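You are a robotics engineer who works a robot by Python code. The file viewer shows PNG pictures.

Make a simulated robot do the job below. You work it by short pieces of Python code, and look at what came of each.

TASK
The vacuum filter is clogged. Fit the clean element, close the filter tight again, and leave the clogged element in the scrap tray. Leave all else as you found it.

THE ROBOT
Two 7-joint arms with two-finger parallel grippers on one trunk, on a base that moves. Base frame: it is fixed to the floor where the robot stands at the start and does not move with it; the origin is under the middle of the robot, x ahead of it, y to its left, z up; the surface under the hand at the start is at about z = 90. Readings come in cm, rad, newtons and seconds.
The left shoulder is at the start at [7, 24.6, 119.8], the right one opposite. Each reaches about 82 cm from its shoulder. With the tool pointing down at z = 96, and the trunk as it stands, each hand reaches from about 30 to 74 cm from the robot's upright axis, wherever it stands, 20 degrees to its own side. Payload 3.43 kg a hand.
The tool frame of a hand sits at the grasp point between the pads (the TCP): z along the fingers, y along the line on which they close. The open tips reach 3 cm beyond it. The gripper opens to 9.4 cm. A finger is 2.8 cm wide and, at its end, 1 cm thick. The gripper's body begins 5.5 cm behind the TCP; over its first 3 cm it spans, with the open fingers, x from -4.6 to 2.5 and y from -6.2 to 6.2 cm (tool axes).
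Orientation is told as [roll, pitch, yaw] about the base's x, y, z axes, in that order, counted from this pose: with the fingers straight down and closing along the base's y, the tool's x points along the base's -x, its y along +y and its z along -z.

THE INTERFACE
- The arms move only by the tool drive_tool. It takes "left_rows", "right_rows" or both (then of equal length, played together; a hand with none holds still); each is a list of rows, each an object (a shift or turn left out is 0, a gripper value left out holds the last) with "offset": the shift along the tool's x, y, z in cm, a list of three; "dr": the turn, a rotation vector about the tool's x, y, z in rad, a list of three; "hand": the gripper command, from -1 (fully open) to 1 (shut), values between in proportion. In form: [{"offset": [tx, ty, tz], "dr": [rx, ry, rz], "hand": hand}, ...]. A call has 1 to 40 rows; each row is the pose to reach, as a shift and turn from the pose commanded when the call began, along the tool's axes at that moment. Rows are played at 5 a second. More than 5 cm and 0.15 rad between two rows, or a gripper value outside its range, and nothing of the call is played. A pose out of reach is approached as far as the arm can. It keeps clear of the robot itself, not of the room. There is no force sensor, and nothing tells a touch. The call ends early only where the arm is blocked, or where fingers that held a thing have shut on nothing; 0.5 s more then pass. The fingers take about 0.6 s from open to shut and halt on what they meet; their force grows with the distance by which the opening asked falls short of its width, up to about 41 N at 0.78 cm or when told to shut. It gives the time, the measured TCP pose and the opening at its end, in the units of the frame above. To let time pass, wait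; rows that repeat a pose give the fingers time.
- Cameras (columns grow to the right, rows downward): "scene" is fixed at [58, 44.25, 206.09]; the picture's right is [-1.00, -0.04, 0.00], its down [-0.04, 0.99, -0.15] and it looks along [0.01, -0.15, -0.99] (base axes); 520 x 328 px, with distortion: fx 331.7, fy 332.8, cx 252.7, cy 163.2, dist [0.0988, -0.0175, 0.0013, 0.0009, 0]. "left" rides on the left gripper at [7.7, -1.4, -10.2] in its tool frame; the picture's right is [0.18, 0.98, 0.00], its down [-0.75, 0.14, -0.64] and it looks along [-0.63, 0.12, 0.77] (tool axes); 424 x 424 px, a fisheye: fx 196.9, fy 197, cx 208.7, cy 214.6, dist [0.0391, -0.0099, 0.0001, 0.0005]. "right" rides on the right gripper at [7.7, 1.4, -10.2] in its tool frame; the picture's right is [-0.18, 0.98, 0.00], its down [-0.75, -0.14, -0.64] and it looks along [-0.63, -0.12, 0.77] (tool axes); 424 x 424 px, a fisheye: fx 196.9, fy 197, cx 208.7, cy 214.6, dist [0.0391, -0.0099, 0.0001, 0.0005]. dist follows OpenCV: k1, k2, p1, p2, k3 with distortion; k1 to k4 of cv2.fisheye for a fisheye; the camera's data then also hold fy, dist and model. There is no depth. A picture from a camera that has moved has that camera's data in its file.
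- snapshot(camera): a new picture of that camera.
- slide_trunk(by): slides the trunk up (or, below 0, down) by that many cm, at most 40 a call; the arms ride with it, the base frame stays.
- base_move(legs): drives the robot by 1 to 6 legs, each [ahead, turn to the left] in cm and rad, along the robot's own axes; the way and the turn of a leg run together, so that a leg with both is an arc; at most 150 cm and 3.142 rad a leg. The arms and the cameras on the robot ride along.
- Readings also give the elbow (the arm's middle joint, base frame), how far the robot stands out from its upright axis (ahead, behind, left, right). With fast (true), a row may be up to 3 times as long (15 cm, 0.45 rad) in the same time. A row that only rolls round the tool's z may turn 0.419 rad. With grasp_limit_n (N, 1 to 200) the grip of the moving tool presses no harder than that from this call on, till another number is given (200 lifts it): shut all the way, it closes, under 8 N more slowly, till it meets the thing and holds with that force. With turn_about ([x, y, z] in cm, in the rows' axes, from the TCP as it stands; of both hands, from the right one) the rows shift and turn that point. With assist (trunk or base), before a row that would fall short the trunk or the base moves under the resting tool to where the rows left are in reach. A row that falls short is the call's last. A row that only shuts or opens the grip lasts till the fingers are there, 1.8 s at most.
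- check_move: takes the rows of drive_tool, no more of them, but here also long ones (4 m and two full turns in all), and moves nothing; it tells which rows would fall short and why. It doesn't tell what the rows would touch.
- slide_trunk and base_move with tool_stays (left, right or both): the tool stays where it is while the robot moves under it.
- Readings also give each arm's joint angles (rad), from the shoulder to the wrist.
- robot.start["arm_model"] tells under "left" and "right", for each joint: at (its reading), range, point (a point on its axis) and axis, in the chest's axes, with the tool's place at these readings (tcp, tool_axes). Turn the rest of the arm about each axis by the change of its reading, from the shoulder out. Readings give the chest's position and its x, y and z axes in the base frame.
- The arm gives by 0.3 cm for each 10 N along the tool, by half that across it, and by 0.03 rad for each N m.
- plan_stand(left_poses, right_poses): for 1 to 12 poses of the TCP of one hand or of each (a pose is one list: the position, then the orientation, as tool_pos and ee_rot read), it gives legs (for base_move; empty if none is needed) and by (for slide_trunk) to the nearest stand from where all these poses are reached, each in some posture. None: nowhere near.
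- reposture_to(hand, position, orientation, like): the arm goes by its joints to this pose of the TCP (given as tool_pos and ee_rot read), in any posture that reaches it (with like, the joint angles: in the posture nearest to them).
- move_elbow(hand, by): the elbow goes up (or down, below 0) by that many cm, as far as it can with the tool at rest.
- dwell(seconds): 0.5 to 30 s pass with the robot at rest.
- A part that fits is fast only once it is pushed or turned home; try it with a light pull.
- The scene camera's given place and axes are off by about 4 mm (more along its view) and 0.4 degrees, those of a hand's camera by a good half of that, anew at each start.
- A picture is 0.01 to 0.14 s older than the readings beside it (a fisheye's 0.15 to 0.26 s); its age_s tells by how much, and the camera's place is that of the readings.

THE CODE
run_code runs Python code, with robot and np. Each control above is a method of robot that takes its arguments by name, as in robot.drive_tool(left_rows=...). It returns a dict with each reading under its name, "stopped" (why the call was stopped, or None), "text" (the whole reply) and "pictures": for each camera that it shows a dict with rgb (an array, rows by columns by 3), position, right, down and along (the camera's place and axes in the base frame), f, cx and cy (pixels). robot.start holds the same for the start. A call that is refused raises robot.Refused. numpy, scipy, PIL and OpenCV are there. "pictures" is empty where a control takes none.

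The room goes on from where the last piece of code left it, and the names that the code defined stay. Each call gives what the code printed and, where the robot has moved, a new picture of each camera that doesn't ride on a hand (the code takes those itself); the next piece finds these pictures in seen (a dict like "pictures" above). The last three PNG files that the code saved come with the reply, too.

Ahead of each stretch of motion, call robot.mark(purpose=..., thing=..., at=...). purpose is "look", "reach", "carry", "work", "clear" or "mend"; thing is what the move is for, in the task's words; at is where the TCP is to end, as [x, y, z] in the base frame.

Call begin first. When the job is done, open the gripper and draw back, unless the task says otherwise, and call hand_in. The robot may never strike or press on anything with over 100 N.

Request:
begin()

```text
The code runs in /workdir/runs/start0.
t: 0.0
left_tool_pos: [43.18, 29.73, 131.25]
left_ee_rot: [0.001, 0.0, 0.0]
left_finger_gap: 9.4
left_joint angles: [2.618, 0.934, 1.114, 1.611, 1.136, 2.578, 2.754]
left_elbow: [17.97, 46.41, 135.79]
right_tool_pos: [52.91, -7.81, 124.19]
right_ee_rot: [0.001, 0.0, 0.0]
right_finger_gap: 9.42
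right_joint angles: [2.672, -0.04, 0.464, 1.25, 0.367, -1.747, 0.993]
right_elbow: [22.65, -22.1, 144.33]
trunk travel left (down, up): [-77.8, 6.2]
robot x, y, heading: [0.01, 0.04, 0.0]
stands out: [58.8, 27.2, 53.9, 30.9]
chest position: [0.1, -0.0, 119.72]
chest axes: [[1.0, 0.0, -0.0001], [0.0, 1.0, -0.0001], [0.0001, 0.0001, 1.0]]
at 0 s; pictures: scene
```

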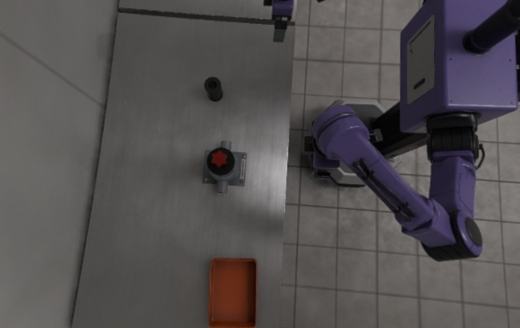

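```python
from PIL import Image
import cv2
print(robot.start.keys())
print(robot.start['text'])
print(robot.start['arm_model'])
def save(rgb,name,scale=2,crop=None):
    im=Image.fromarray(np.asarray(rgb).astype(np.uint8))
    if crop: im=im.crop(crop)
    im=im.resize((int(im.width*scale),int(im.height*scale)),Image.BICUBIC)
    im.save(name)
s=robot.snapshot(camera='scene')['pictures']['scene']
print({k:v for k,v in s.items() if k!='rgb'})
save(s['rgb'],'s.png',5,(150,50,330,250))
l=robot.snapshot(camera='left')['pictures']['left']
r=robot.snapshot(camera='right')['pictures']['right']
print({k:v for k,v in l.items() if k!='rgb'})
print({k:v for k,v in r.items() if k!='rgb'})
save(l['rgb'],'l.png');save(r['rgb'],'r.png')
```

```text
dict_keys(['stopped', 'text', 't', 'left_tool_pos', 'left_ee_rot', 'left_finger_gap', 'left_joint angles', 'left_elbow', 'right_tool_pos', 'right_ee_rot', 'right_finger_gap', 'right_joint angles', 'right_elbow', 'trunk travel left (down, up)', 'robot x, y, heading', 'stands out', 'chest position', 'chest axes', 'pictures', 'arm_model'])
t: 0.0
left_tool_pos: [43.18, 29.73, 131.25]
left_ee_rot: [0.001, 0.0, 0.0]
left_finger_gap: 9.4
left_joint angles: [2.618, 0.934, 1.114, 1.611, 1.136, 2.578, 2.754]
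left_elbow: [17.97, 46.41, 135.79]
right_tool_pos: [52.91, -7.81, 124.19]
right_ee_rot: [0.001, 0.0, 0.0]
right_finger_gap: 9.42
right_joint angles: [2.672, -0.04, 0.464, 1.25, 0.367, -1.747, 0.993]
right_elbow: [22.65, -22.1, 144.33]
trunk travel left (down, up): [-77.8, 6.2]
robot x, y, heading: [0.01, 0.04, 0.0]
stands out: [58.8, 27.2, 53.9, 30.9]
chest position: [0.1, -0.0, 119.72]
chest axes: [[1.0, 0.0, -0.0001], [0.0, 1.0, -0.0001], [0.0001, 0.0001, 1.0]]
{'left': {'at': [2.61817, 0.93445, 1.11387, 1.61111, 1.13691, 2.57715, 2.755], 'range': [[-1.15192, 2.96706], [-0.40143, 2.56563], [-2.56563, 2.56563], [0.03491, 2.51327], [-2.86234, 2.86234], [-2.86234, 2.86234], [-3.00197, 3.00197]], 'point': [[6.98, 17.69, 0.01], [6.98, 24.61, 0.01], [9.56, 31.6, 4.48], [17.79, 46.32, 16.12], [26.57, 42.59, 21.8], [43.18, 29.73, 30.52], [43.18, 29.73, 25.02]], 'axis': [[0.0, -1.0, -0.0001], [-0.8662, -0.0001, 0.4997], [-0.297, -0.8042, -0.5148], [0.5999, 0.2623, -0.7558], [-0.7303, 0.5653, -0.3835], [-0.3271, 0.8017, 0.5003], [-0.0005, -0.0004, 1.0]], 'slides': [False, False, False, False, False, False, False], 'tcp': [43.19, 29.74, 11.52], 'tool_axes': [[-1.0, -0.0004, -0.0005], [-0.0004, 1.0, 0.0004], [0.0005, 0.0004, -1.0]]}, 'right': {'at': [2.6714, -0.04032, 0.46356, 1.24931, 0.36582, -1.74707, 0.99362], 'range': [[-1.15192, 2.96706], [-0.40143, 2.56563], [-2.56563, 2.56563], [0.03491, 2.51327], [-2.86234, 2.86234], [-2.86234, 2.86234], [-3.00197, 3.00197]], 'point': [[6.98, -17.72, 0.01], [6.98, -24.64, 0.0], [10.92, -24.29, 7.74], [22.43, -22.15, 24.55], [32.51, -17.79, 26.18], [52.79, -7.86, 23.5], [52.8, -7.85, 18.0]], 'axis': [[0.0, -1.0, -0.0001], [0.8915, 0.0001, -0.453], [0.4526, 0.0403, 0.8908], [-0.4149, 0.8938, 0.1704], [0.8919, 0.4366, -0.1182], [0.7258, -0.4724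, -0.5], [0.0004, 0.0002, -1.0]], 'slides': [False, False, False, False, False, False, False], 'tcp': [52.8, -7.85, 4.5], 'tool_axes': [[-1.0, 0.0001, -0.0004], [0.0001, 1.0, 0.0002], [0.0004, 0.0002, -1.0]]}}
{'position': array([ 58.  ,  44.25, 206.09]), 'right': array([-0.9991, -0.042 ,  0.    ]), 'down': array([-0.0415,  0.9881, -0.148 ]), 'along': array([ 0.0062, -0.1479, -0.989 ]), 'f': 331.7, 'cx': 252.7, 'cy': 163.2, 'fy': 332.8, 'dist': array([ 0.0988, -0.0175,  0.0013,  0.0009,  0.    ]), 'model': 'radial', 'age_s': 0.059}
{'position': array([ 35.57,  28.46, 141.46]), 'right': array([-1.846e-01,  9.828e-01, -2.000e-04]), 'down': array([0.7529, 0.1415, 0.6428]), 'along': array([ 0.6318,  0.1185, -0.766 ]), 'f': 196.9, 'cx': 208.7, 'cy': 214.6, 'fy': 197.0, 'dist': array([ 0.0391, -0.0099,  0.0001,  0.0005]), 'model': 'fisheye', 'age_s': 0.217}
{'position': array([ 45.12,  -6.26, 134.4 ]), 'right': array([1.841e-01, 9.829e-01, 2.000e-04]), 'down': array([ 0.7527, -0.1411,  0.643 ]), 'along': array([ 0.632 , -0.1183, -0.7658]), 'f': 196.9, 'cx': 208.7, 'cy': 214.6, 'fy': 197.0, 'dist': array([ 0.0391, -0.0099,  0.0001,  0.0005]), 'model': 'fisheye', 'age_s': 0.171}
at 0 s; pictures: s.png, l.png, r.png
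```

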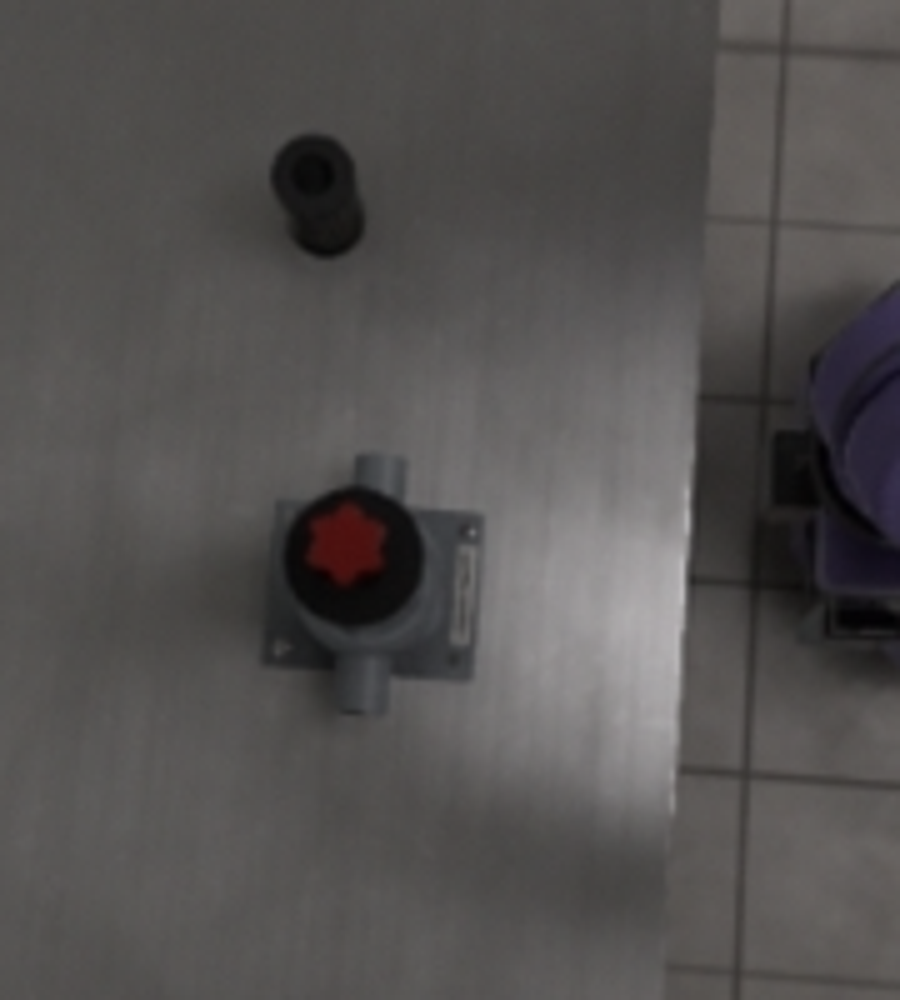

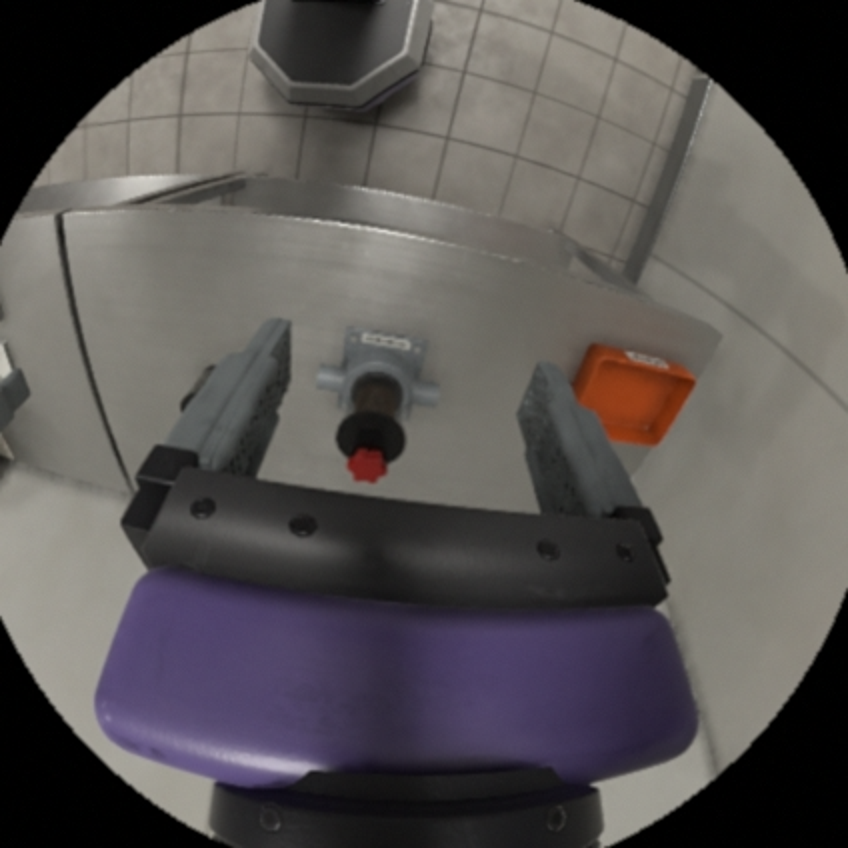

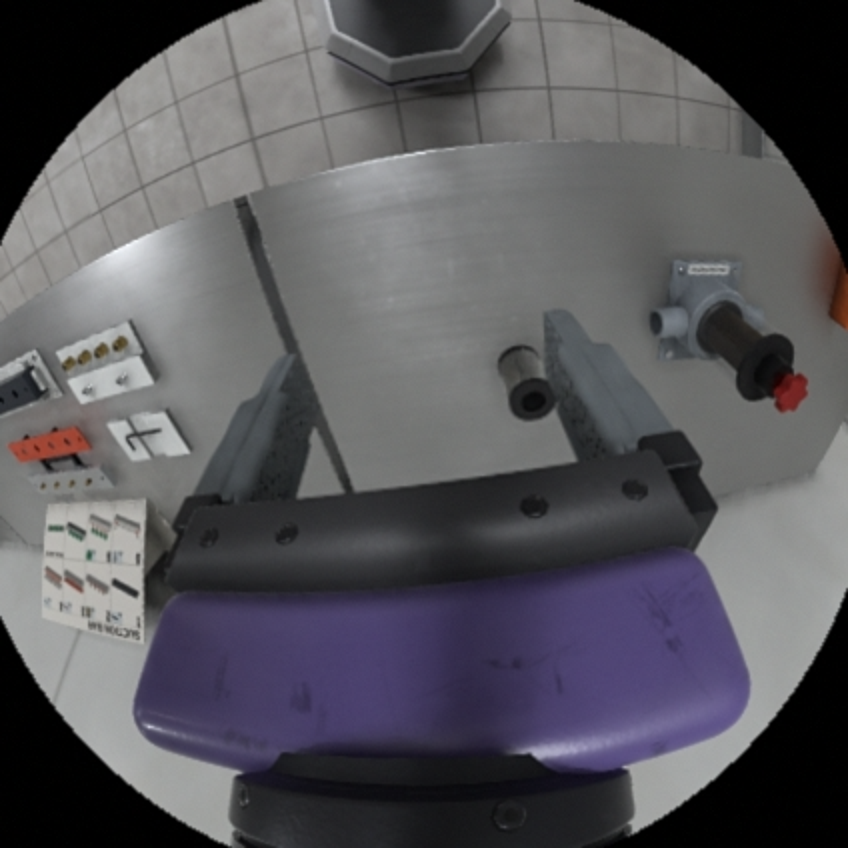

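```python
def avg(cam,n=6):
    ps=[robot.snapshot(camera=cam)['pictures'][cam] for _ in range(n)]
    p=dict(ps[-1]); p['rgb']=np.mean([q['rgb'].astype(float) for q in ps],0); return p
def ray(p,u,v):
    K=np.array([[p['f'],0,p['cx']],[0,p['fy'],p['cy']],[0,0,1.]])
    pt=np.array([[[u,v]]],float)
    if p['model']=='fisheye': xy=cv2.fisheye.undistortPoints(pt,K,np.array(p['dist'],float))[0,0]
    else: xy=cv2.undistortPoints(pt,K,np.array(p['dist'],float))[0,0]
    d=xy[0]*np.array(p['right'])+xy[1]*np.array(p['down'])+np.array(p['along'])
    return np.array(p['position'],float),d/np.linalg.norm(d)
def proj(p,X):
    X=np.atleast_2d(np.array(X,float))-np.array(p['position'])
    c=np.stack([X@np.array(p['right']),X@np.array(p['down']),X@np.array(p['along'])],1)
    K=np.array([[p['f'],0,p['cx']],[0,p['fy'],p['cy']],[0,0,1.]])
    if p['model']=='fisheye':
        rr=np.hypot(c[:,0],c[:,1]);th=np.arctan2(rr,c[:,2]);k=p['dist']
        td=th*(1+k[0]*th**2+k[1]*th**4+k[2]*th**6+k[3]*th**8)
        return np.stack([p['f']*td*c[:,0]/rr+p['cx'],p['fy']*td*c[:,1]/rr+p['cy']],1)
    return cv2.projectPoints(c,np.zeros(3),np.zeros(3),K,np.array(p['dist'],float))[0][:,0]
def onz(p,u,v,z):
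    o,d=ray(p,u,v); return o+d*(z-o[2])/d[2]
def tri(obs):
    A=np.zeros((3,3));b=np.zeros(3);R=[]
    for p,u,v in obs:
        o,d=ray(p,u,v);M=np.eye(3)-np.outer(d,d);A+=M;b+=M@o;R.append((o,M))
    X=np.linalg.solve(A,b);return X,[round(float(np.linalg.norm(M@(X-o))),2) for o,M in R]
def zoom(p,name,crop,scale=8,gamma=0.7):
    a=np.clip(p['rgb']/255.,0,1)**gamma*255
    save(a,name,scale,crop)
S0=avg('scene');L0=avg('left');R0=avg('right')
zoom(S0,'s.png',(180,65,270,205),7)
zoom(L0,'l.png',(140,150,240,250),9)
zoom(R0,'r.png',(235,115,415,225),6)
```

```text
at 0 s; pictures: s.png, l.png, r.png
```

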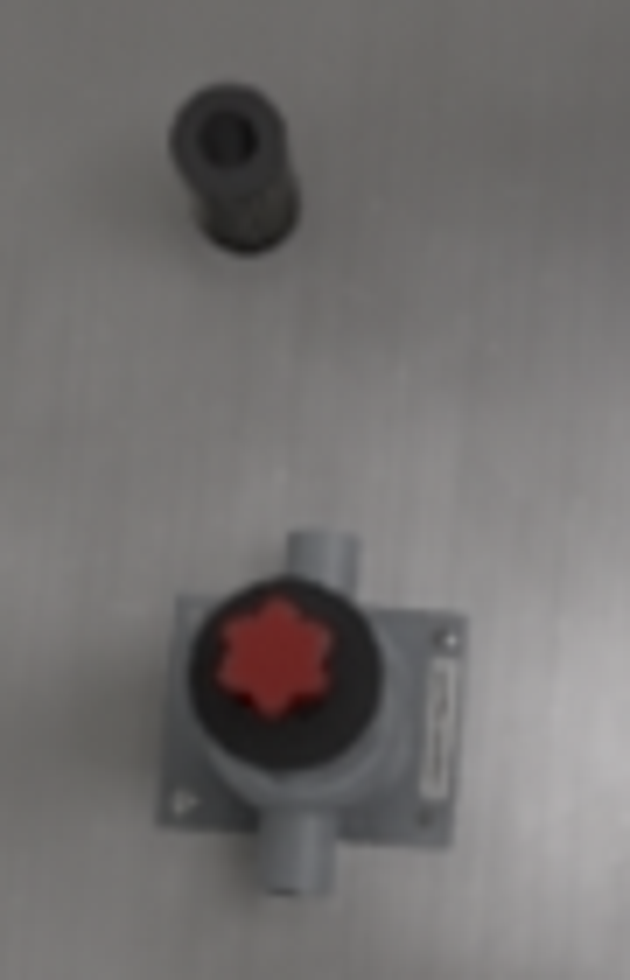

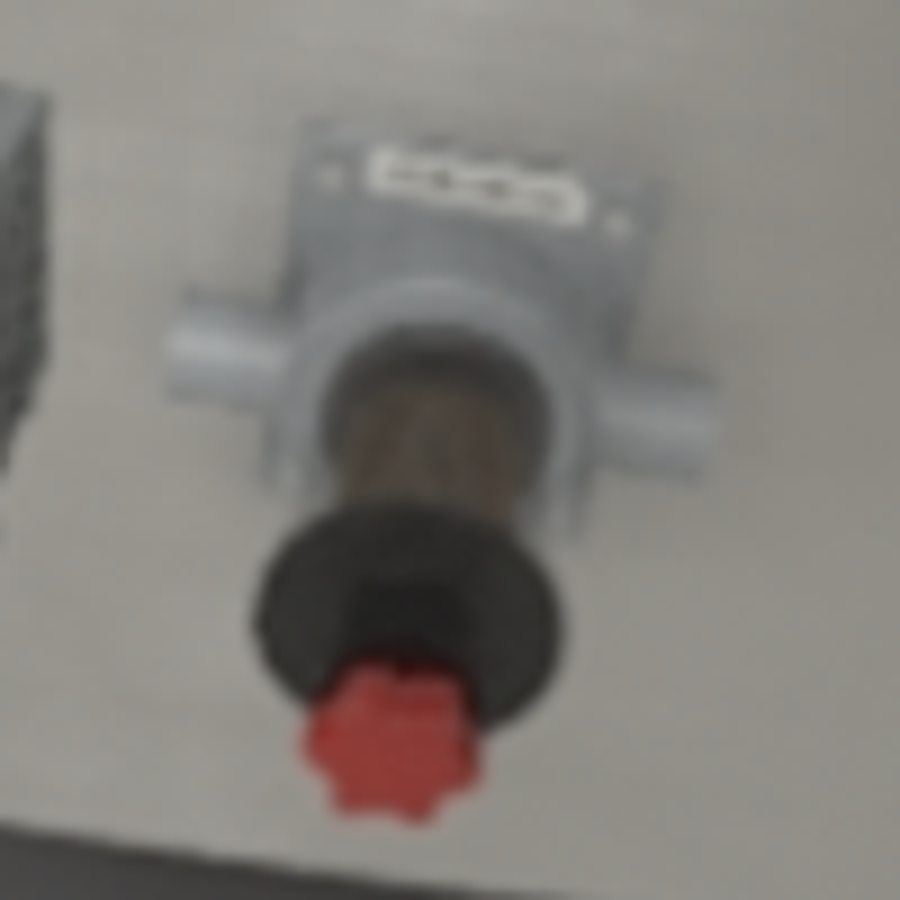

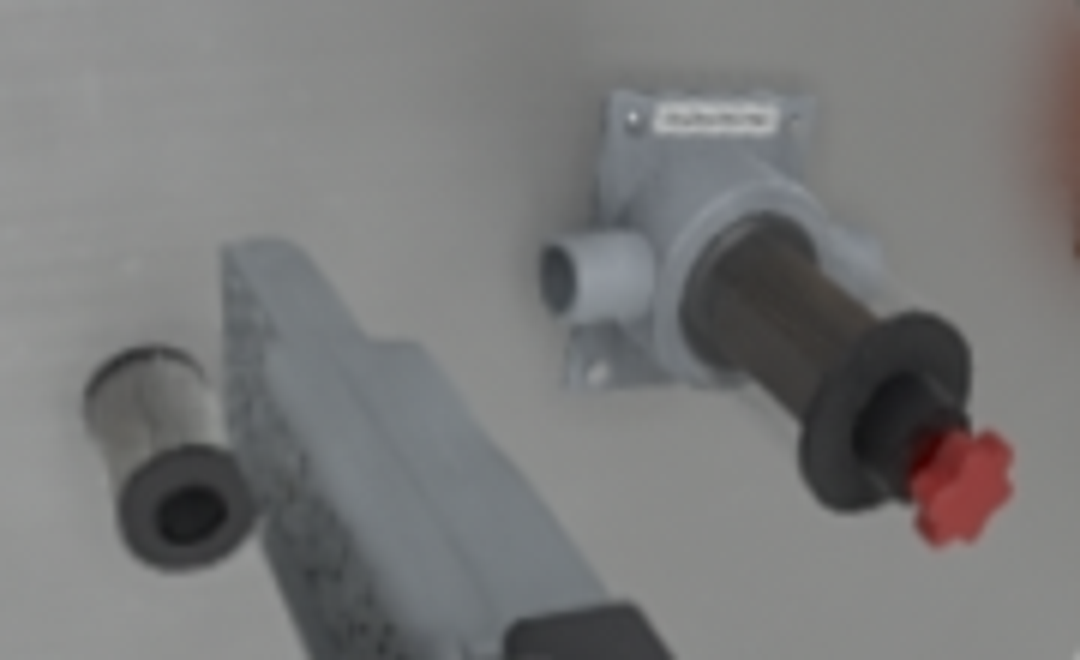

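```python
def Z(crop,sc): return lambda x,y:(crop[0]+x/sc-0.5,crop[1]+y/sc-0.5)
zs=Z((180,65),7);zl=Z((140,150),9);zr=Z((235,115),6)
print('knob',tri([(S0,*zs(275,657)),(L0,*zl(392,745)),(R0,*zr(966,491))]))
print('cover',tri([(S0,*zs(287,672)),(L0,*zl(408,624)),(R0,*zr(888,415))]))
print('label',tri([(S0,*zs(439,728)),(L0,*zl(477,187)),(R0,*zr(717,118))]))
print('bolt1',tri([(S0,*zs(447,640)),(L0,*zl(330,175)),(R0,*zr(632,120))]))
print('bolt2',tri([(S0,*zs(428,818)),(L0,*zl(617,220)),(R0,*zr(797,120))]))
print('elem top',tri([(S0,*zs(229,139)),(R0,*zr(188,511))]))
print('elem bot',tri([(S0,*zs(247,202)),(R0,*zr(148,402))]))
for z in (90,):
    for uv in [(178,596),(468,616),(451,848),(158,826)]: print(onz(S0,*zs(*uv),z))
save(np.clip(S0['rgb']/255,0,1)**0.7*255,'s.png',2.5)
zoom(L0,'l.png',(275,160,365,235),9)
```

```text
knob (array([ 68.2467672 ,  28.80074813, 109.58865305]), [0.4, 0.24, 0.43])
cover (array([ 68.22061734,  28.72622978, 104.84097342]), [0.38, 0.17, 0.43])
label (array([61.96629542, 28.91215087, 90.52020111]), [0.37, 0.25, 0.47])
bolt1 (array([61.95924094, 24.27682918, 90.67827334]), [0.31, 0.46, 0.48])
bolt2 (array([62.16286545, 33.51073079, 90.79257558]), [0.49, 0.27, 0.64])
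elem top (array([73.38175568,  1.88925547, 97.98937743]), [0.24, 0.24])
elem bot (array([73.40977067,  2.00021649, 89.73176256]), [0.27, 0.27])
[75.89643707 22.74768185 90.        ]
[61.14218488 23.15288982 90.        ]
[61.46434149 34.9293652  90.        ]
[76.14773031 34.4306047  90.        ]
at 0 s; pictures: s.png, l.png
```

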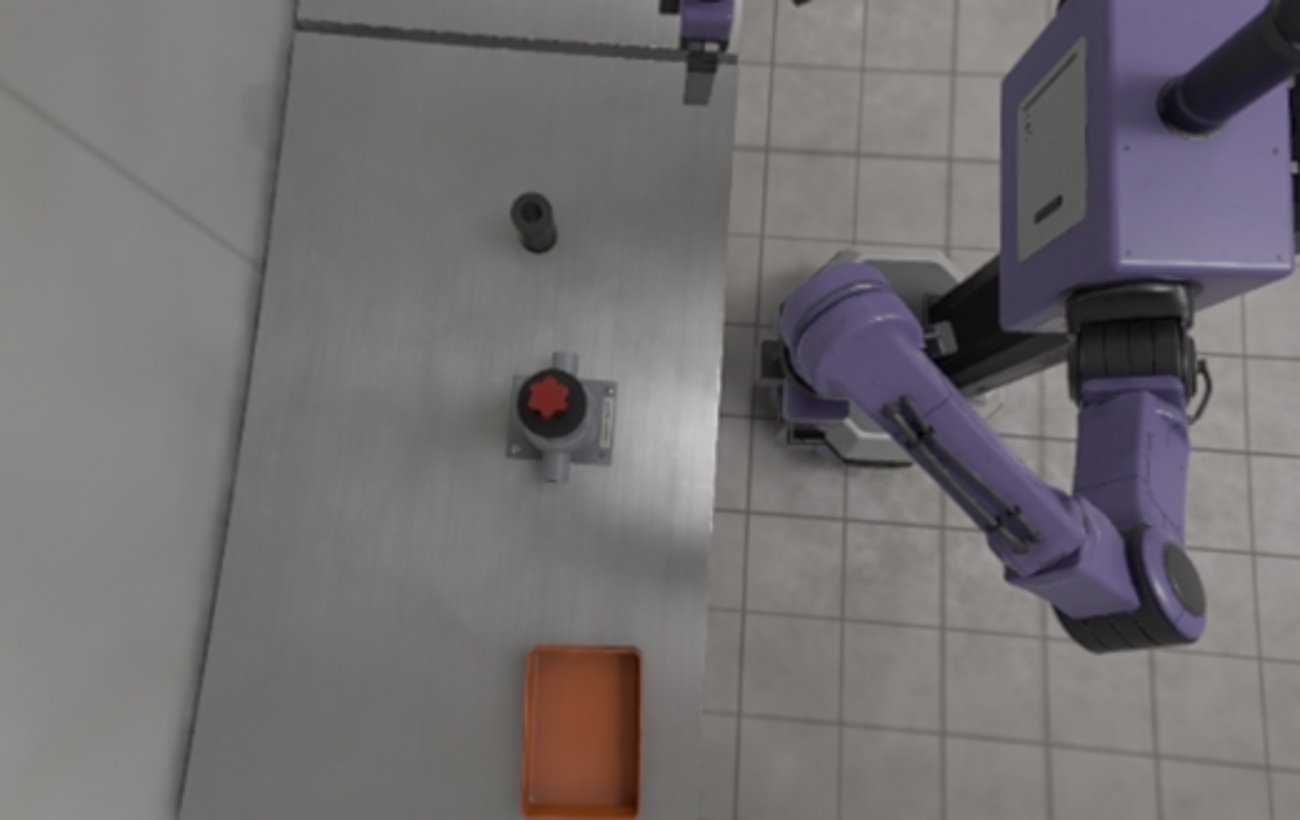

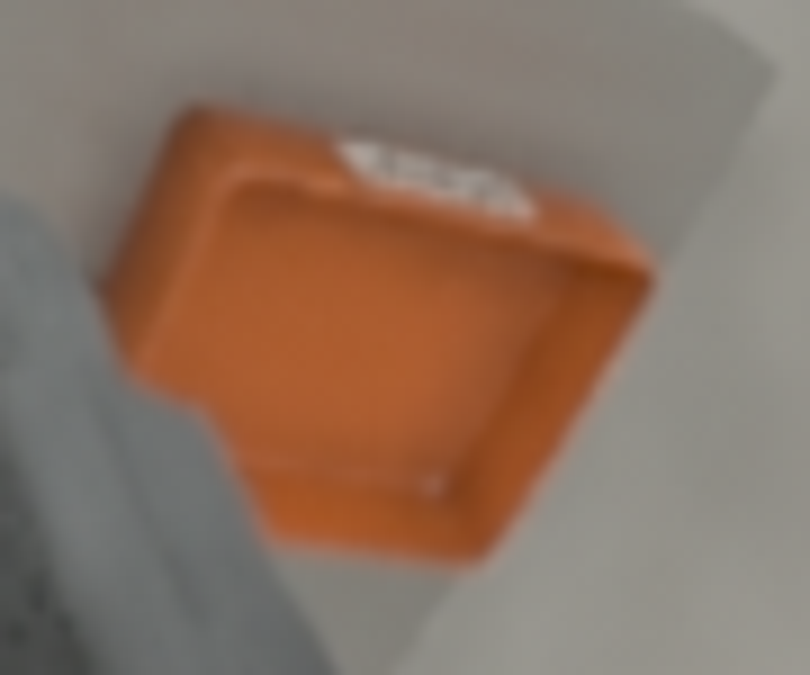

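```python
np.set_printoptions(precision=3,suppress=True)
f=lambda x,y:(x/2.5-.5,y/2.5-.5)
for uv in [(736,65),(721,350),(706,650),(698,810),(294,35),(181,810)]: print('edge',onz(S0,*f(*uv),90))
zt=Z((275,160),9)
print('tray c',tri([(S0,*f(640,649)),(L0,*zt(228,172))]),tri([(S0,*f(638,820)),(L0,*zt(655,275))]),tri([(S0,*f(522,818)),(L0,*zt(482,565))]),onz(S0,*f(528,648),94.5))
g=lambda x,y:(x/2-.5,y/2-.5)
for z in (5,15,25):
    print(z,'base',[onz(L0,*g(*uv),z)[:2] for uv in [(290,100),(355,108),(415,72),(252,55)]],[onz(R0,*g(*uv),z)[:2] for uv in [(392,82),(465,72),(510,20),(330,48)]])
    print(z,'shelf',[onz(L0,*g(*uv),z)[:2] for uv in [(250,175),(400,194),(550,230)]])
print(robot.plan_stand(left_poses=[[68.2,28.8,124,0,0,0],[68.2,28.8,101,0,0,0],[73.4,1.9,96,0,0,0],[63,68,97,0,0,0]],right_poses=[[68.2,28.8,108,0,0,0],[68.2,28.8,114,0,0,0]]))
print(robot.plan_stand(left_poses=[[68.2,28.8,124,0,0,0],[68.2,28.8,101,0,0,0],[73.4,1.9,96,0,0,0],[63,68,97,0,0,0]]))
zoom(L0,'l.png',(40,0,380,170),4)
```

```text
edge [ 45.647 -25.184  90.   ]
edge [46.529 17.837 90.   ]
edge [47.563 59.054 90.   ]
edge [48.165 78.67  90.   ]
edge [110.875 -26.458  90.   ]
edge [113.903  80.41   90.   ]
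tray c (array([56.309, 58.904, 94.481]), [0.24, 0.24]) (array([55.864, 79.015, 93.954]), [0.09, 0.09]) (array([70.241, 79.341, 94.137]), [0.17, 0.17]) [70.963 59.188 94.5  ]
5 base [array([ 23.408, -14.609]), array([24.62 ,  6.535]), array([10.114, 22.614]), array([  7.752, -29.552])] [array([22.456, -9.698]), array([22.887, 11.49 ]), array([ 7.03 , 27.405]), array([  6.973, -24.83 ])]
5 shelf [array([ 49.451, -26.044]), array([50.906, 25.238]), array([51.402, 77.486])]
15 base [array([ 24.299, -11.453]), array([25.423,  8.142]), array([11.979, 23.042]), array([  9.791, -25.3  ])] [array([24.207, -9.432]), array([24.605, 10.118]), array([ 9.973, 24.803]), array([  9.921, -23.395])]
15 shelf [array([ 48.434, -22.05 ]), array([49.782, 25.474]), array([50.242, 73.894])]
25 base [array([25.19 , -8.296]), array([26.225,  9.749]), array([13.845, 23.471]), array([ 11.829, -21.049])] [array([25.959, -9.166]), array([26.323,  8.746]), array([12.917, 22.201]), array([ 12.869, -21.96 ])]
25 shelf [array([ 47.417, -18.056]), array([48.658, 25.71 ]), array([49.082, 70.301])]
{'stopped': None, 'text': 'legs: None\nby: None', 'legs': None, 'by': None, 'pictures': {}}
{'stopped': None, 'text': 'legs: [[0.0, 0.785], [21.21, 0.0], [0.0, -1.309]]\nby: 0.0', 'legs': [[0.0, 0.785], [21.21, 0.0], [0.0, -1.309]], 'by': 0.0, 'pictures': {}}
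at 0 s; pictures: scene, l.png
```

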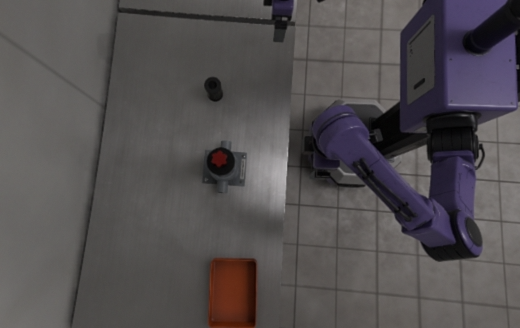

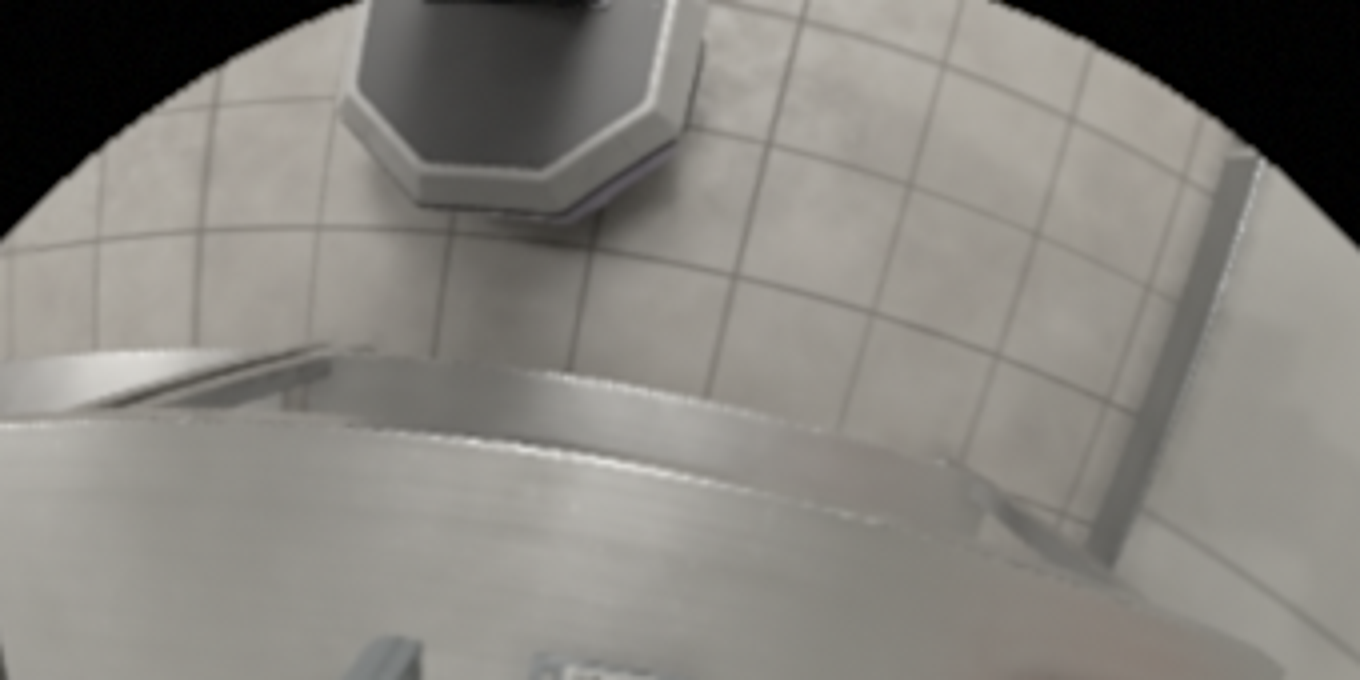

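```python
from scipy.spatial.transform import Rotation as Rot
from scipy.optimize import least_squares
R00=np.diag([-1.,1,-1])
def Rtool(rpy): return Rot.from_euler('xyz',rpy).as_matrix()@R00
# use check_move with the targets shifted by the planned base advance
p0=np.array(robot.start['left_tool_pos'])
def rel(P,yaw=0): 
    return {'offset':list(R00.T@(np.array(P)-np.array([16,0,0])-p0)),'dr':[0,0,-yaw]}
for path in ([[68.2,28.8,108],[68.2,28.8,101],[68.2,28.8,126]],[[68.2,28.8,120],[73.4,1.9,105],[73.4,1.9,96],[73.4,1.9,120]],[[68.2,28.8,120],[62,66,110],[62,66,97]],[[68.2,28.8,120],[63,68,110],[63,68,97]]):
    print(robot.check_move(left_rows=[rel(P) for P in path])['text'])
print(robot.check_move(left_rows=[rel([68.2,28.8,115],-2),rel([68.2,28.8,115],-4.7),rel([68.2,28.8,108],-4.7)])['text'])
```

```text
every row is in reach
left hand would fall short: row 2, 4 (row 2: the arm would meet the other arm; short by 1.1 cm and 0.0 rad; another posture of the arm reaches the last pose; with assist the robot looks for a place from which the rows are in reach)
every row is in reach
every row is in reach
every row is in reach
at 0 s; pictures: scene
```

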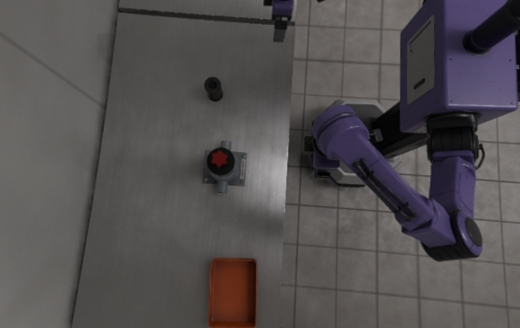

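```python
robot.mark(purpose='reach',thing='red knob of the vacuum filter',at=[59.2,29.7,131.3])
st=robot.base_move(legs=[[16,0]],tool_stays='right')
print(st['text'])
L1=avg('left');R1=avg('right')
save(L1['rgb'],'l.png',2)
zoom(L1,'l2.png',(130,110,260,240),7)
save(R1['rgb'],'r.png',2)
```

```text
t: 4.0
left_tool_pos: [58.97, 29.82, 131.29]
left_ee_rot: [0.001, 0.0, 0.0]
left_finger_gap: 9.4
left_joint angles: [2.618, 0.934, 1.114, 1.611, 1.136, 2.576, 2.754]
left_elbow: [33.68, 46.11, 135.84]
right_tool_pos: [52.67, -7.76, 124.25]
right_ee_rot: [0.001, 0.0, 0.0]
right_finger_gap: 9.42
right_joint angles: [2.962, 0.339, 0.789, 1.892, 0.122, -1.648, 1.349]
right_elbow: [30.01, -32.28, 146.95]
trunk travel left (down, up): [-77.8, 6.2]
robot x, y, heading: [15.75, 0.01, 0.002]
stands out: [48.6, 27.2, 53.9, 39.4]
chest position: [15.82, 0.02, 119.62]
chest axes: [[1.0, 0.0, 0.0003], [0.0, 1.0, -0.0001], [-0.0003, 0.0001, 1.0]]
at 4 s; pictures: scene, l.png, l2.png, r.png
```

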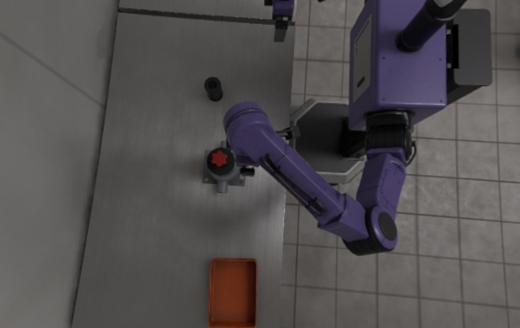

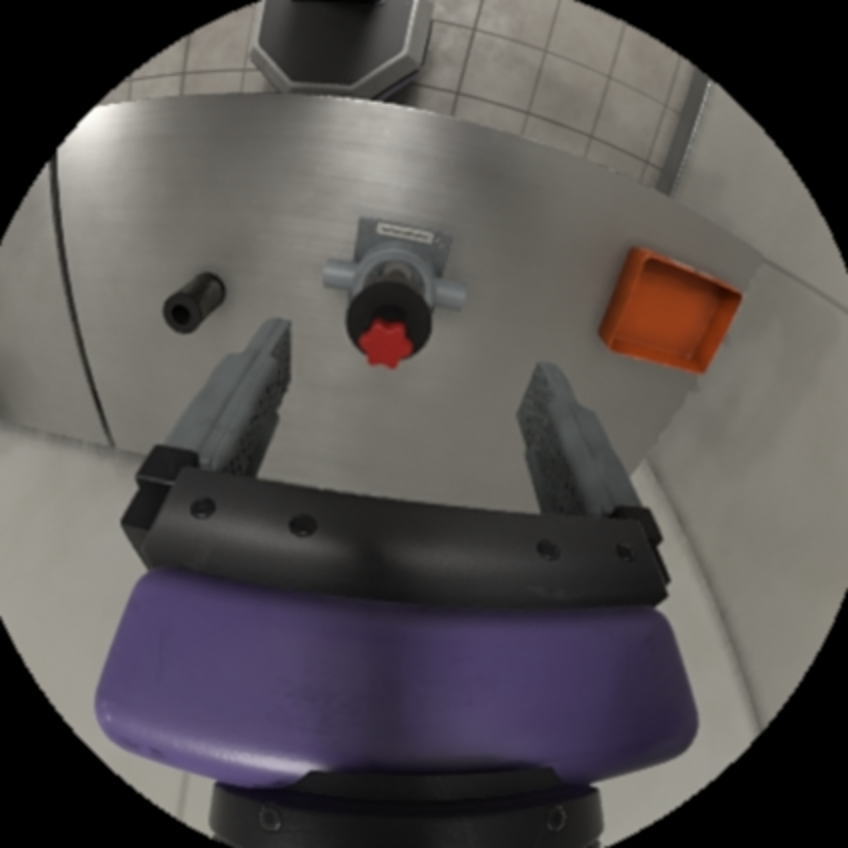

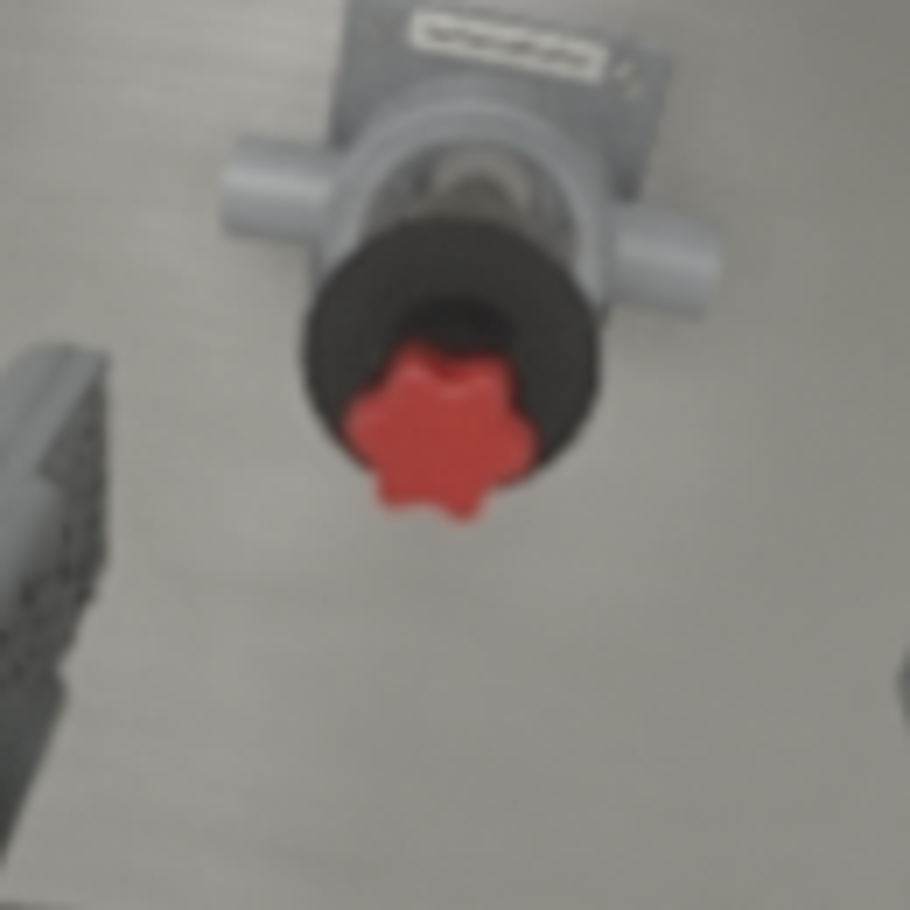

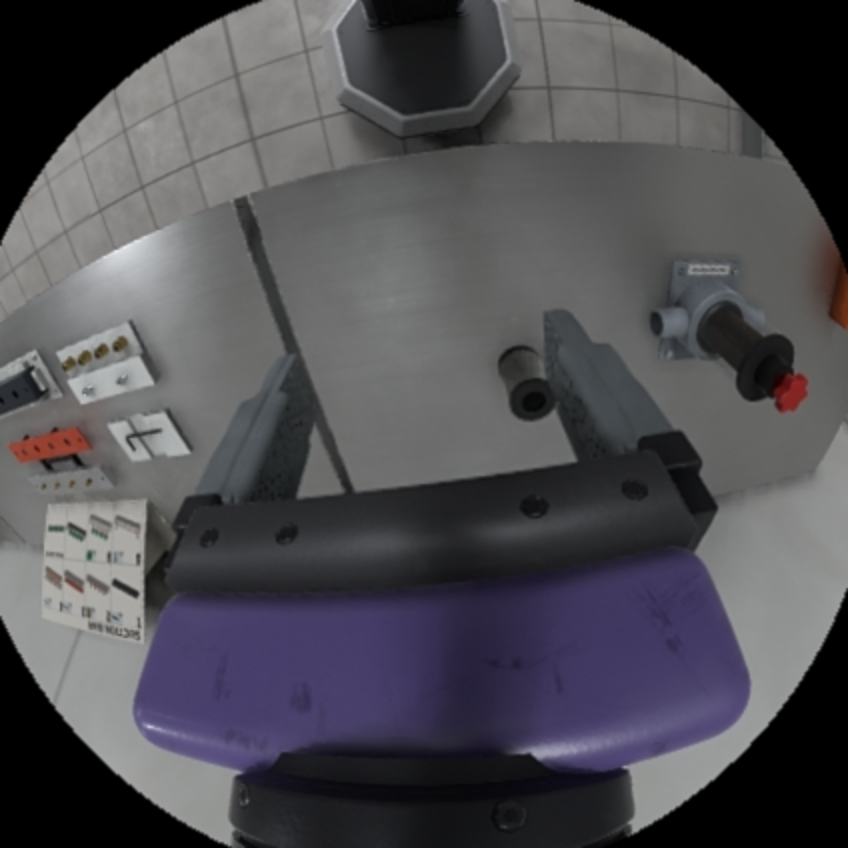

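```python
AM=robot.start['arm_model']['left']
def fk(st):
    q=np.array(st['left_joint angles'])-np.array(AM['at'])
    R=np.eye(3);t=np.zeros(3)
    for a,p,d in zip(AM['axis'],AM['point'],q):
        a=np.array(a)/np.linalg.norm(a);p=np.array(p)
        Ri=Rot.from_rotvec(a*d).as_matrix()
        t=t+R@(p-Ri@p);R=R@Ri
    C=np.array(st['chest axes']).T
    return np.array(st['chest position'])+C@(R@np.array(AM['tcp'])+t)
print(fk(st),st['left_tool_pos'],L1['position'],fk(robot.start))
print(robot.snapshot(camera='left')['text'])
def redc(p,up=4,thr=None):
    a=cv2.resize(p['rgb'].astype(np.float32),None,fx=up,fy=up,interpolation=cv2.INTER_CUBIC)
    m=a[...,0]-np.maximum(a[...,1],a[...,2]); m[(a[...,1]-a[...,2])>18]=0
    t=thr or np.percentile(m[m>40],70)*0.55
    cs,_=cv2.findContours((m>t).astype(np.uint8),cv2.RETR_EXTERNAL,cv2.CHAIN_APPROX_NONE)
    c=max(cs,key=cv2.contourArea)[:,0]
    return (c+.5)/up-.5
def star(p,z):
    P=np.array([onz(p,u,v,z)[:2] for u,v in redc(p)])
    M=cv2.moments(P.astype(np.float32));c=np.array([M['m10'],M['m01']])/M['m00']
    d=P-c;th=np.arctan2(d[:,1],d[:,0]);rr=np.hypot(*d.T)
    A=np.stack([np.ones_like(th),np.cos(6*th),np.sin(6*th),np.cos(2*th),np.sin(2*th)],1);k=np.linalg.lstsq(A,rr,rcond=None)[0]
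    return c,round(k[0],2),round(np.hypot(k[1],k[2]),2),round(np.arctan2(k[2],k[1])/6,3),round(rr.max(),2)
for z in (109,109.6):
  for n,p in (('S',S0),('L0',L0),('L1',L1),('R',R1)): print(z,n,star(p,z))
def ony(p,u,v,y):
    o,d=ray(p,u,v); return o+d*(y-o[1])/d[1]
T=np.array(st['left_tool_pos'])
for uv in [(291,320),(291,372),(278,410),(262,470),(222,470)]: print(ony(L1,*g(*uv),T[1]-4.7)-T)
for uv in [(537,365),(518,412),(526,452),(540,512),(578,512)]: print(ony(L1,*g(*uv),T[1]+4.7)-T)
zoom(L1,'l.png',(50,130,350,290),4)
```

```text
[ 59.038  29.768 131.151] [58.97, 29.82, 131.29] [ 51.38  28.43 141.5 ] [ 43.292  29.736 131.234]
taken
109 S (array([62.994, 65.28 ]), np.float64(8.2), np.float64(0.61), np.float64(0.022), np.float64(11.18))
109 L0 (array([68.98 , 28.531]), np.float64(2.41), np.float64(0.1), np.float64(-0.52), np.float64(2.82))
109 L1 (array([68.632, 28.574]), np.float64(2.28), np.float64(0.19), np.float64(0.52), np.float64(2.57))
109 R (array([ 60.014, -56.273]), np.float64(3.6), np.float64(2.0), np.float64(0.504), np.float64(9.64))
109.6 S (array([62.963, 65.15 ]), np.float64(8.15), np.float64(0.61), np.float64(0.022), np.float64(11.11))
109.6 L0 (array([68.363, 28.53 ]), np.float64(2.36), np.float64(0.1), np.float64(-0.52), np.float64(2.77))
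109.6 L1 (array([68.313, 28.572]), np.float64(2.23), np.float64(0.18), np.float64(0.52), np.float64(2.53))
109.6 R (array([ 59.658, -55.094]), np.float64(3.51), np.float64(1.95), np.float64(0.504), np.float64(9.41))
[-1.587 -4.7   -1.931]
[ 0.583 -4.7   -1.998]
[ 1.012 -4.7   -0.208]
[ 1.815 -4.7    1.904]
[-0.815 -4.7    4.429]
[-0.816  4.7   -3.132]
[ 1.573  4.7   -3.094]
[ 1.873  4.7   -0.882]
[2.035 4.7   1.999]
[0.033 4.7   3.587]
at 4 s; pictures: l.png
```

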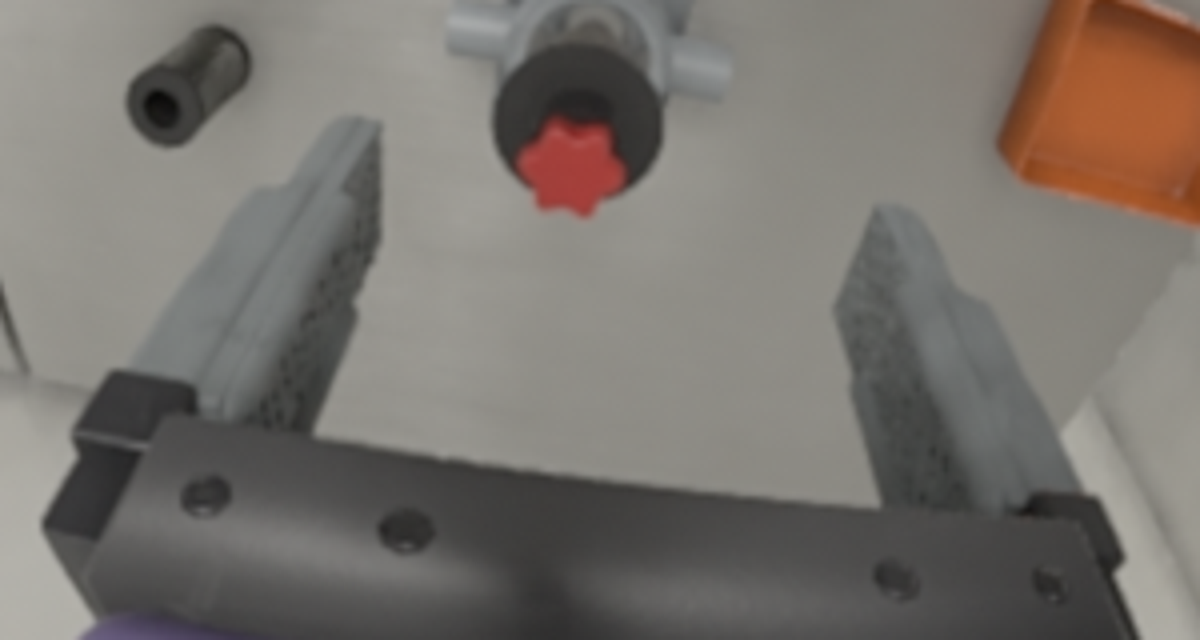

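```python
cmd={'p':np.array([59.03,29.80,131.25]),'yaw':0.001,'hand':-1.}
log=[]
def play(poses,**kw):
    """poses: list of (pos,yaw,hand) absolute"""
    global st
    for i in range(0,len(poses),40):
        ch=poses[i:i+40];R=Rtool([0,0,cmd['yaw']])
        rows=[{'offset':[float(x) for x in R.T@(np.array(p)-cmd['p'])],'dr':[0,0,float(-(y-cmd['yaw']))],'hand':float(h)} for p,y,h in ch]
        st=robot.drive_tool(left_rows=rows,**kw)
        cmd.update(p=np.array(ch[-1][0],float),yaw=ch[-1][1],hand=ch[-1][2])
        log.append((dict(cmd),st))
        if st['stopped']: print('STOPPED',st['text']);raise RuntimeError('stopped')
    rep();return st
def rep():
    print('t',st['t'],'cmd',cmd['p'],round(cmd['yaw'],3),'| d',np.array(st['left_tool_pos'])-cmd['p'],'fk d',fk(st)-cmd['p'],'rot',st['left_ee_rot'][:2],'dyaw',round((st['left_ee_rot'][2]-cmd['yaw']+np.pi)%(2*np.pi)-np.pi,3),'gap',st['left_finger_gap'],'q7',st['left_joint angles'][6])
def seg(a,b,step=3.5,rs=0.145):
    n=max(1,int(np.ceil(max(np.linalg.norm(np.array(b[0])-a[0])/step,abs(b[1]-a[1])/rs)-1e-9)))
    return [(np.array(a[0])+(np.array(b[0])-a[0])*k/n,a[1]+(b[1]-a[1])*k/n,a[2]+(b[2]-a[2])*k/n) for k in range(1,n+1)]
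def now(): return (cmd['p'].copy(),cmd['yaw'],cmd['hand'])
def path(*wps):
    out=[];a=now()
    for w in wps:
        b=(np.array(w.get('p',a[0]),float),w.get('yaw',a[1]),w.get('hand',a[2]))
        out+=seg(a,b,w.get('step',3.5),w.get('rs',0.145));a=b
    return out
def H(gap): return 1-2*gap/9.4
def shot():
    p=avg('left',4);p['cmd']=dict(cmd);p['st']=st;return p
L1['cmd']=dict(cmd)
robot.mark(purpose='reach',thing='red knob of the vacuum filter',at=[68.3,28.7,110.7])
play(path(dict(p=[65.5,29,122],yaw=-2.3,hand=H(8.4))))
L2=shot()
play(path(dict(p=[68.3,28.7,114],yaw=-4.712,hand=H(7.2))))
L3=shot()
print(st['text'])
save(L2['rgb'],'l.png',2);save(L3['rgb'],'l2.png',2)
```

```text
t 7.7 cmd [ 65.5  29.  122. ] -2.3 | d [ 0.13 -0.02 -0.07] fk d [ 0.08  -0.066 -0.086] rot [-0.005, 0.0] dyaw 0.006 gap 8.51 q7 0.703
t 11.6 cmd [ 68.3  28.7 114. ] -4.712 | d [ 0.04  0.02 -0.02] fk d [ 0.076 -0.018 -0.078] rot [-0.001, -0.003] dyaw 0.001 gap 7.31 q7 -1.574
t: 11.6
left_tool_pos: [68.34, 28.72, 113.98]
left_ee_rot: [-0.001, -0.003, 1.572]
left_finger_gap: 7.31
left_joint angles: [2.337, 0.857, 0.925, 1.613, 1.445, 1.864, -1.574]
left_elbow: [39.13, 45.12, 132.72]
right_tool_pos: [52.71, -7.75, 124.23]
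right_ee_rot: [0.001, 0.0, 0.0]
right_finger_gap: 9.42
right_joint angles: [2.962, 0.339, 0.787, 1.892, 0.122, -1.648, 1.349]
right_elbow: [30.01, -32.28, 146.95]
left joints allow a turn about the tool's z of: [1.396, -4.538]
trunk travel left (down, up): [-77.8, 6.2]
robot x, y, heading: [15.75, 0.01, 0.002]
stands out: [57.7, 27.2, 52.8, 39.4]
chest position: [15.87, 0.03, 119.62]
chest axes: [[1.0, 0.0, -0.0002], [0.0, 1.0, -0.0001], [0.0002, 0.0001, 1.0]]
at 12 s; pictures: scene, l.png, l2.png
```

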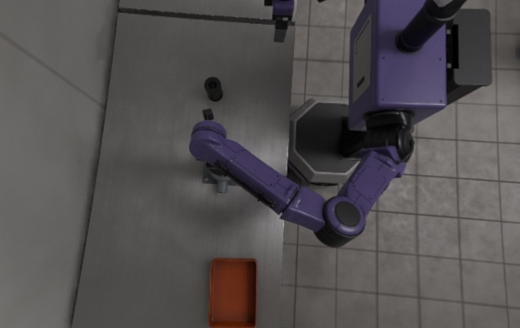

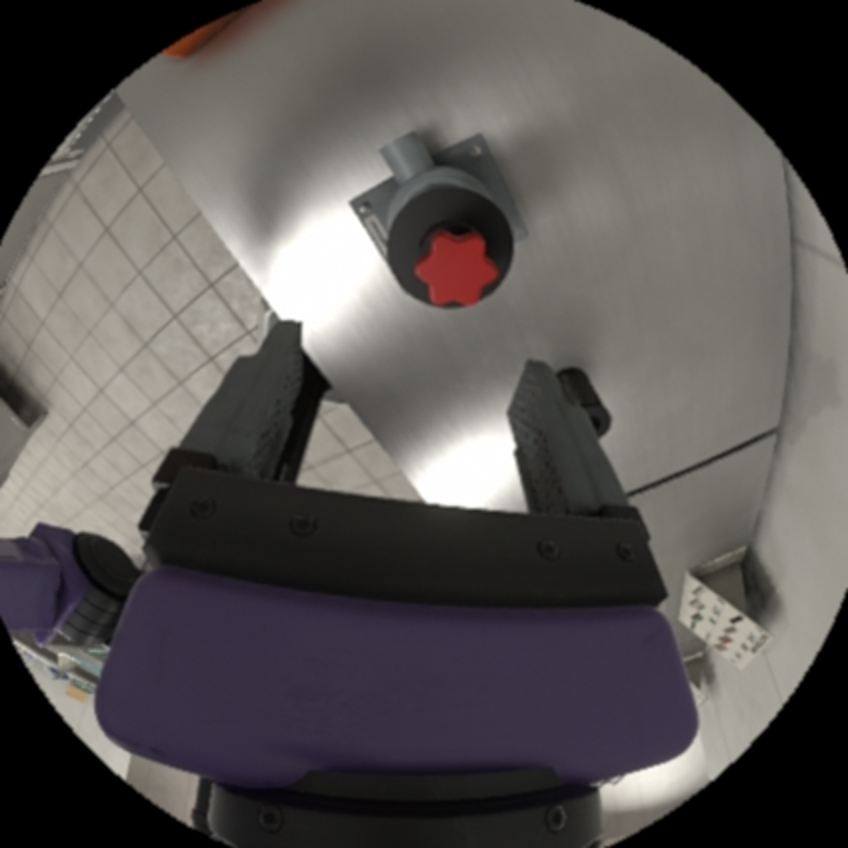

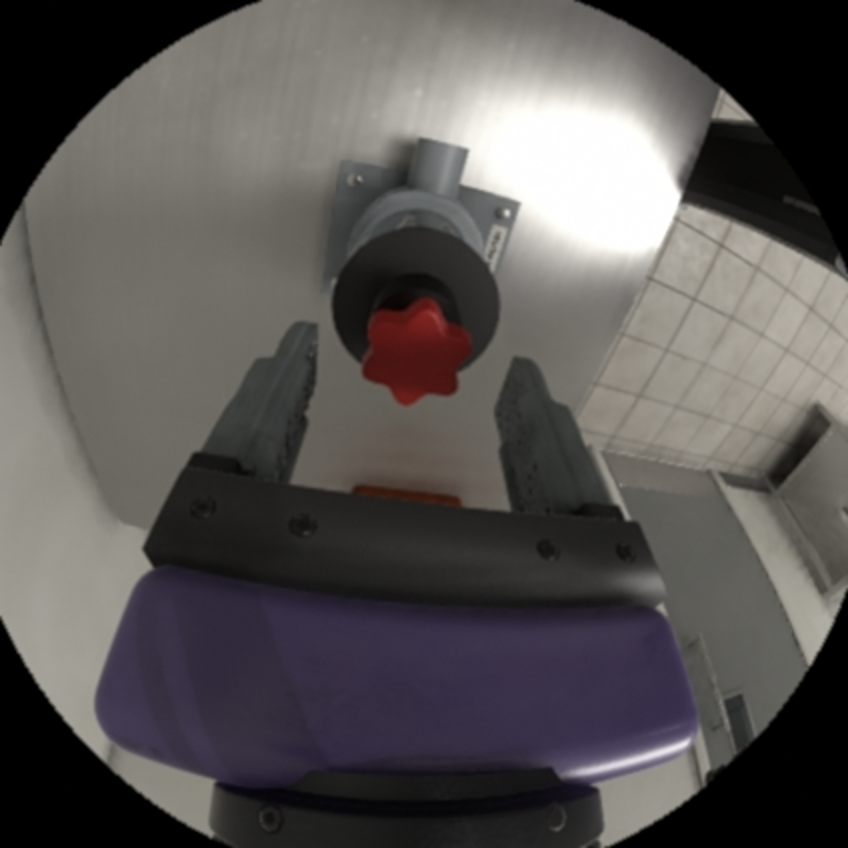

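```python
for z in (109,109.3,109.6):
  for n,p in (('L0',L0),('L1',L1),('L2',L2),('L3',L3)): print(z,n,star(p,z))
zoom(L2,'l.png',(165,55,275,165),9,0.6);zoom(L3,'l2.png',(140,60,290,210),7,0.6)
R3=avg('right');zoom(R3,'r.png',(314,115,424,235),8)
```

```text
109 L0 (array([68.98 , 28.531]), np.float64(2.41), np.float64(0.1), np.float64(-0.52), np.float64(2.82))
109 L1 (array([68.632, 28.574]), np.float64(2.28), np.float64(0.19), np.float64(0.52), np.float64(2.57))
109 L2 (array([67.836, 28.678]), np.float64(2.19), np.float64(0.26), np.float64(0.478), np.float64(2.49))
109 L3 (array([68.526, 29.441]), np.float64(2.32), np.float64(0.24), np.float64(0.478), np.float64(2.82))
109.3 L0 (array([68.672, 28.531]), np.float64(2.39), np.float64(0.1), np.float64(-0.52), np.float64(2.79))
109.3 L1 (array([68.473, 28.573]), np.float64(2.26), np.float64(0.18), np.float64(0.52), np.float64(2.55))
109.3 L2 (array([67.858, 28.77 ]), np.float64(2.16), np.float64(0.26), np.float64(0.478), np.float64(2.45))
109.3 L3 (array([68.555, 29.275]), np.float64(2.28), np.float64(0.24), np.float64(0.478), np.float64(2.76))
109.6 L0 (array([68.363, 28.53 ]), np.float64(2.36), np.float64(0.1), np.float64(-0.52), np.float64(2.77))
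109.6 L1 (array([68.313, 28.572]), np.float64(2.23), np.float64(0.18), np.float64(0.52), np.float64(2.53))
109.6 L2 (array([67.881, 28.862]), np.float64(2.13), np.float64(0.25), np.float64(0.478), np.float64(2.42))
109.6 L3 (array([68.583, 29.11 ]), np.float64(2.23), np.float64(0.23), np.float64(0.478), np.float64(2.71))
at 12 s; pictures: l.png, l2.png, r.png
```

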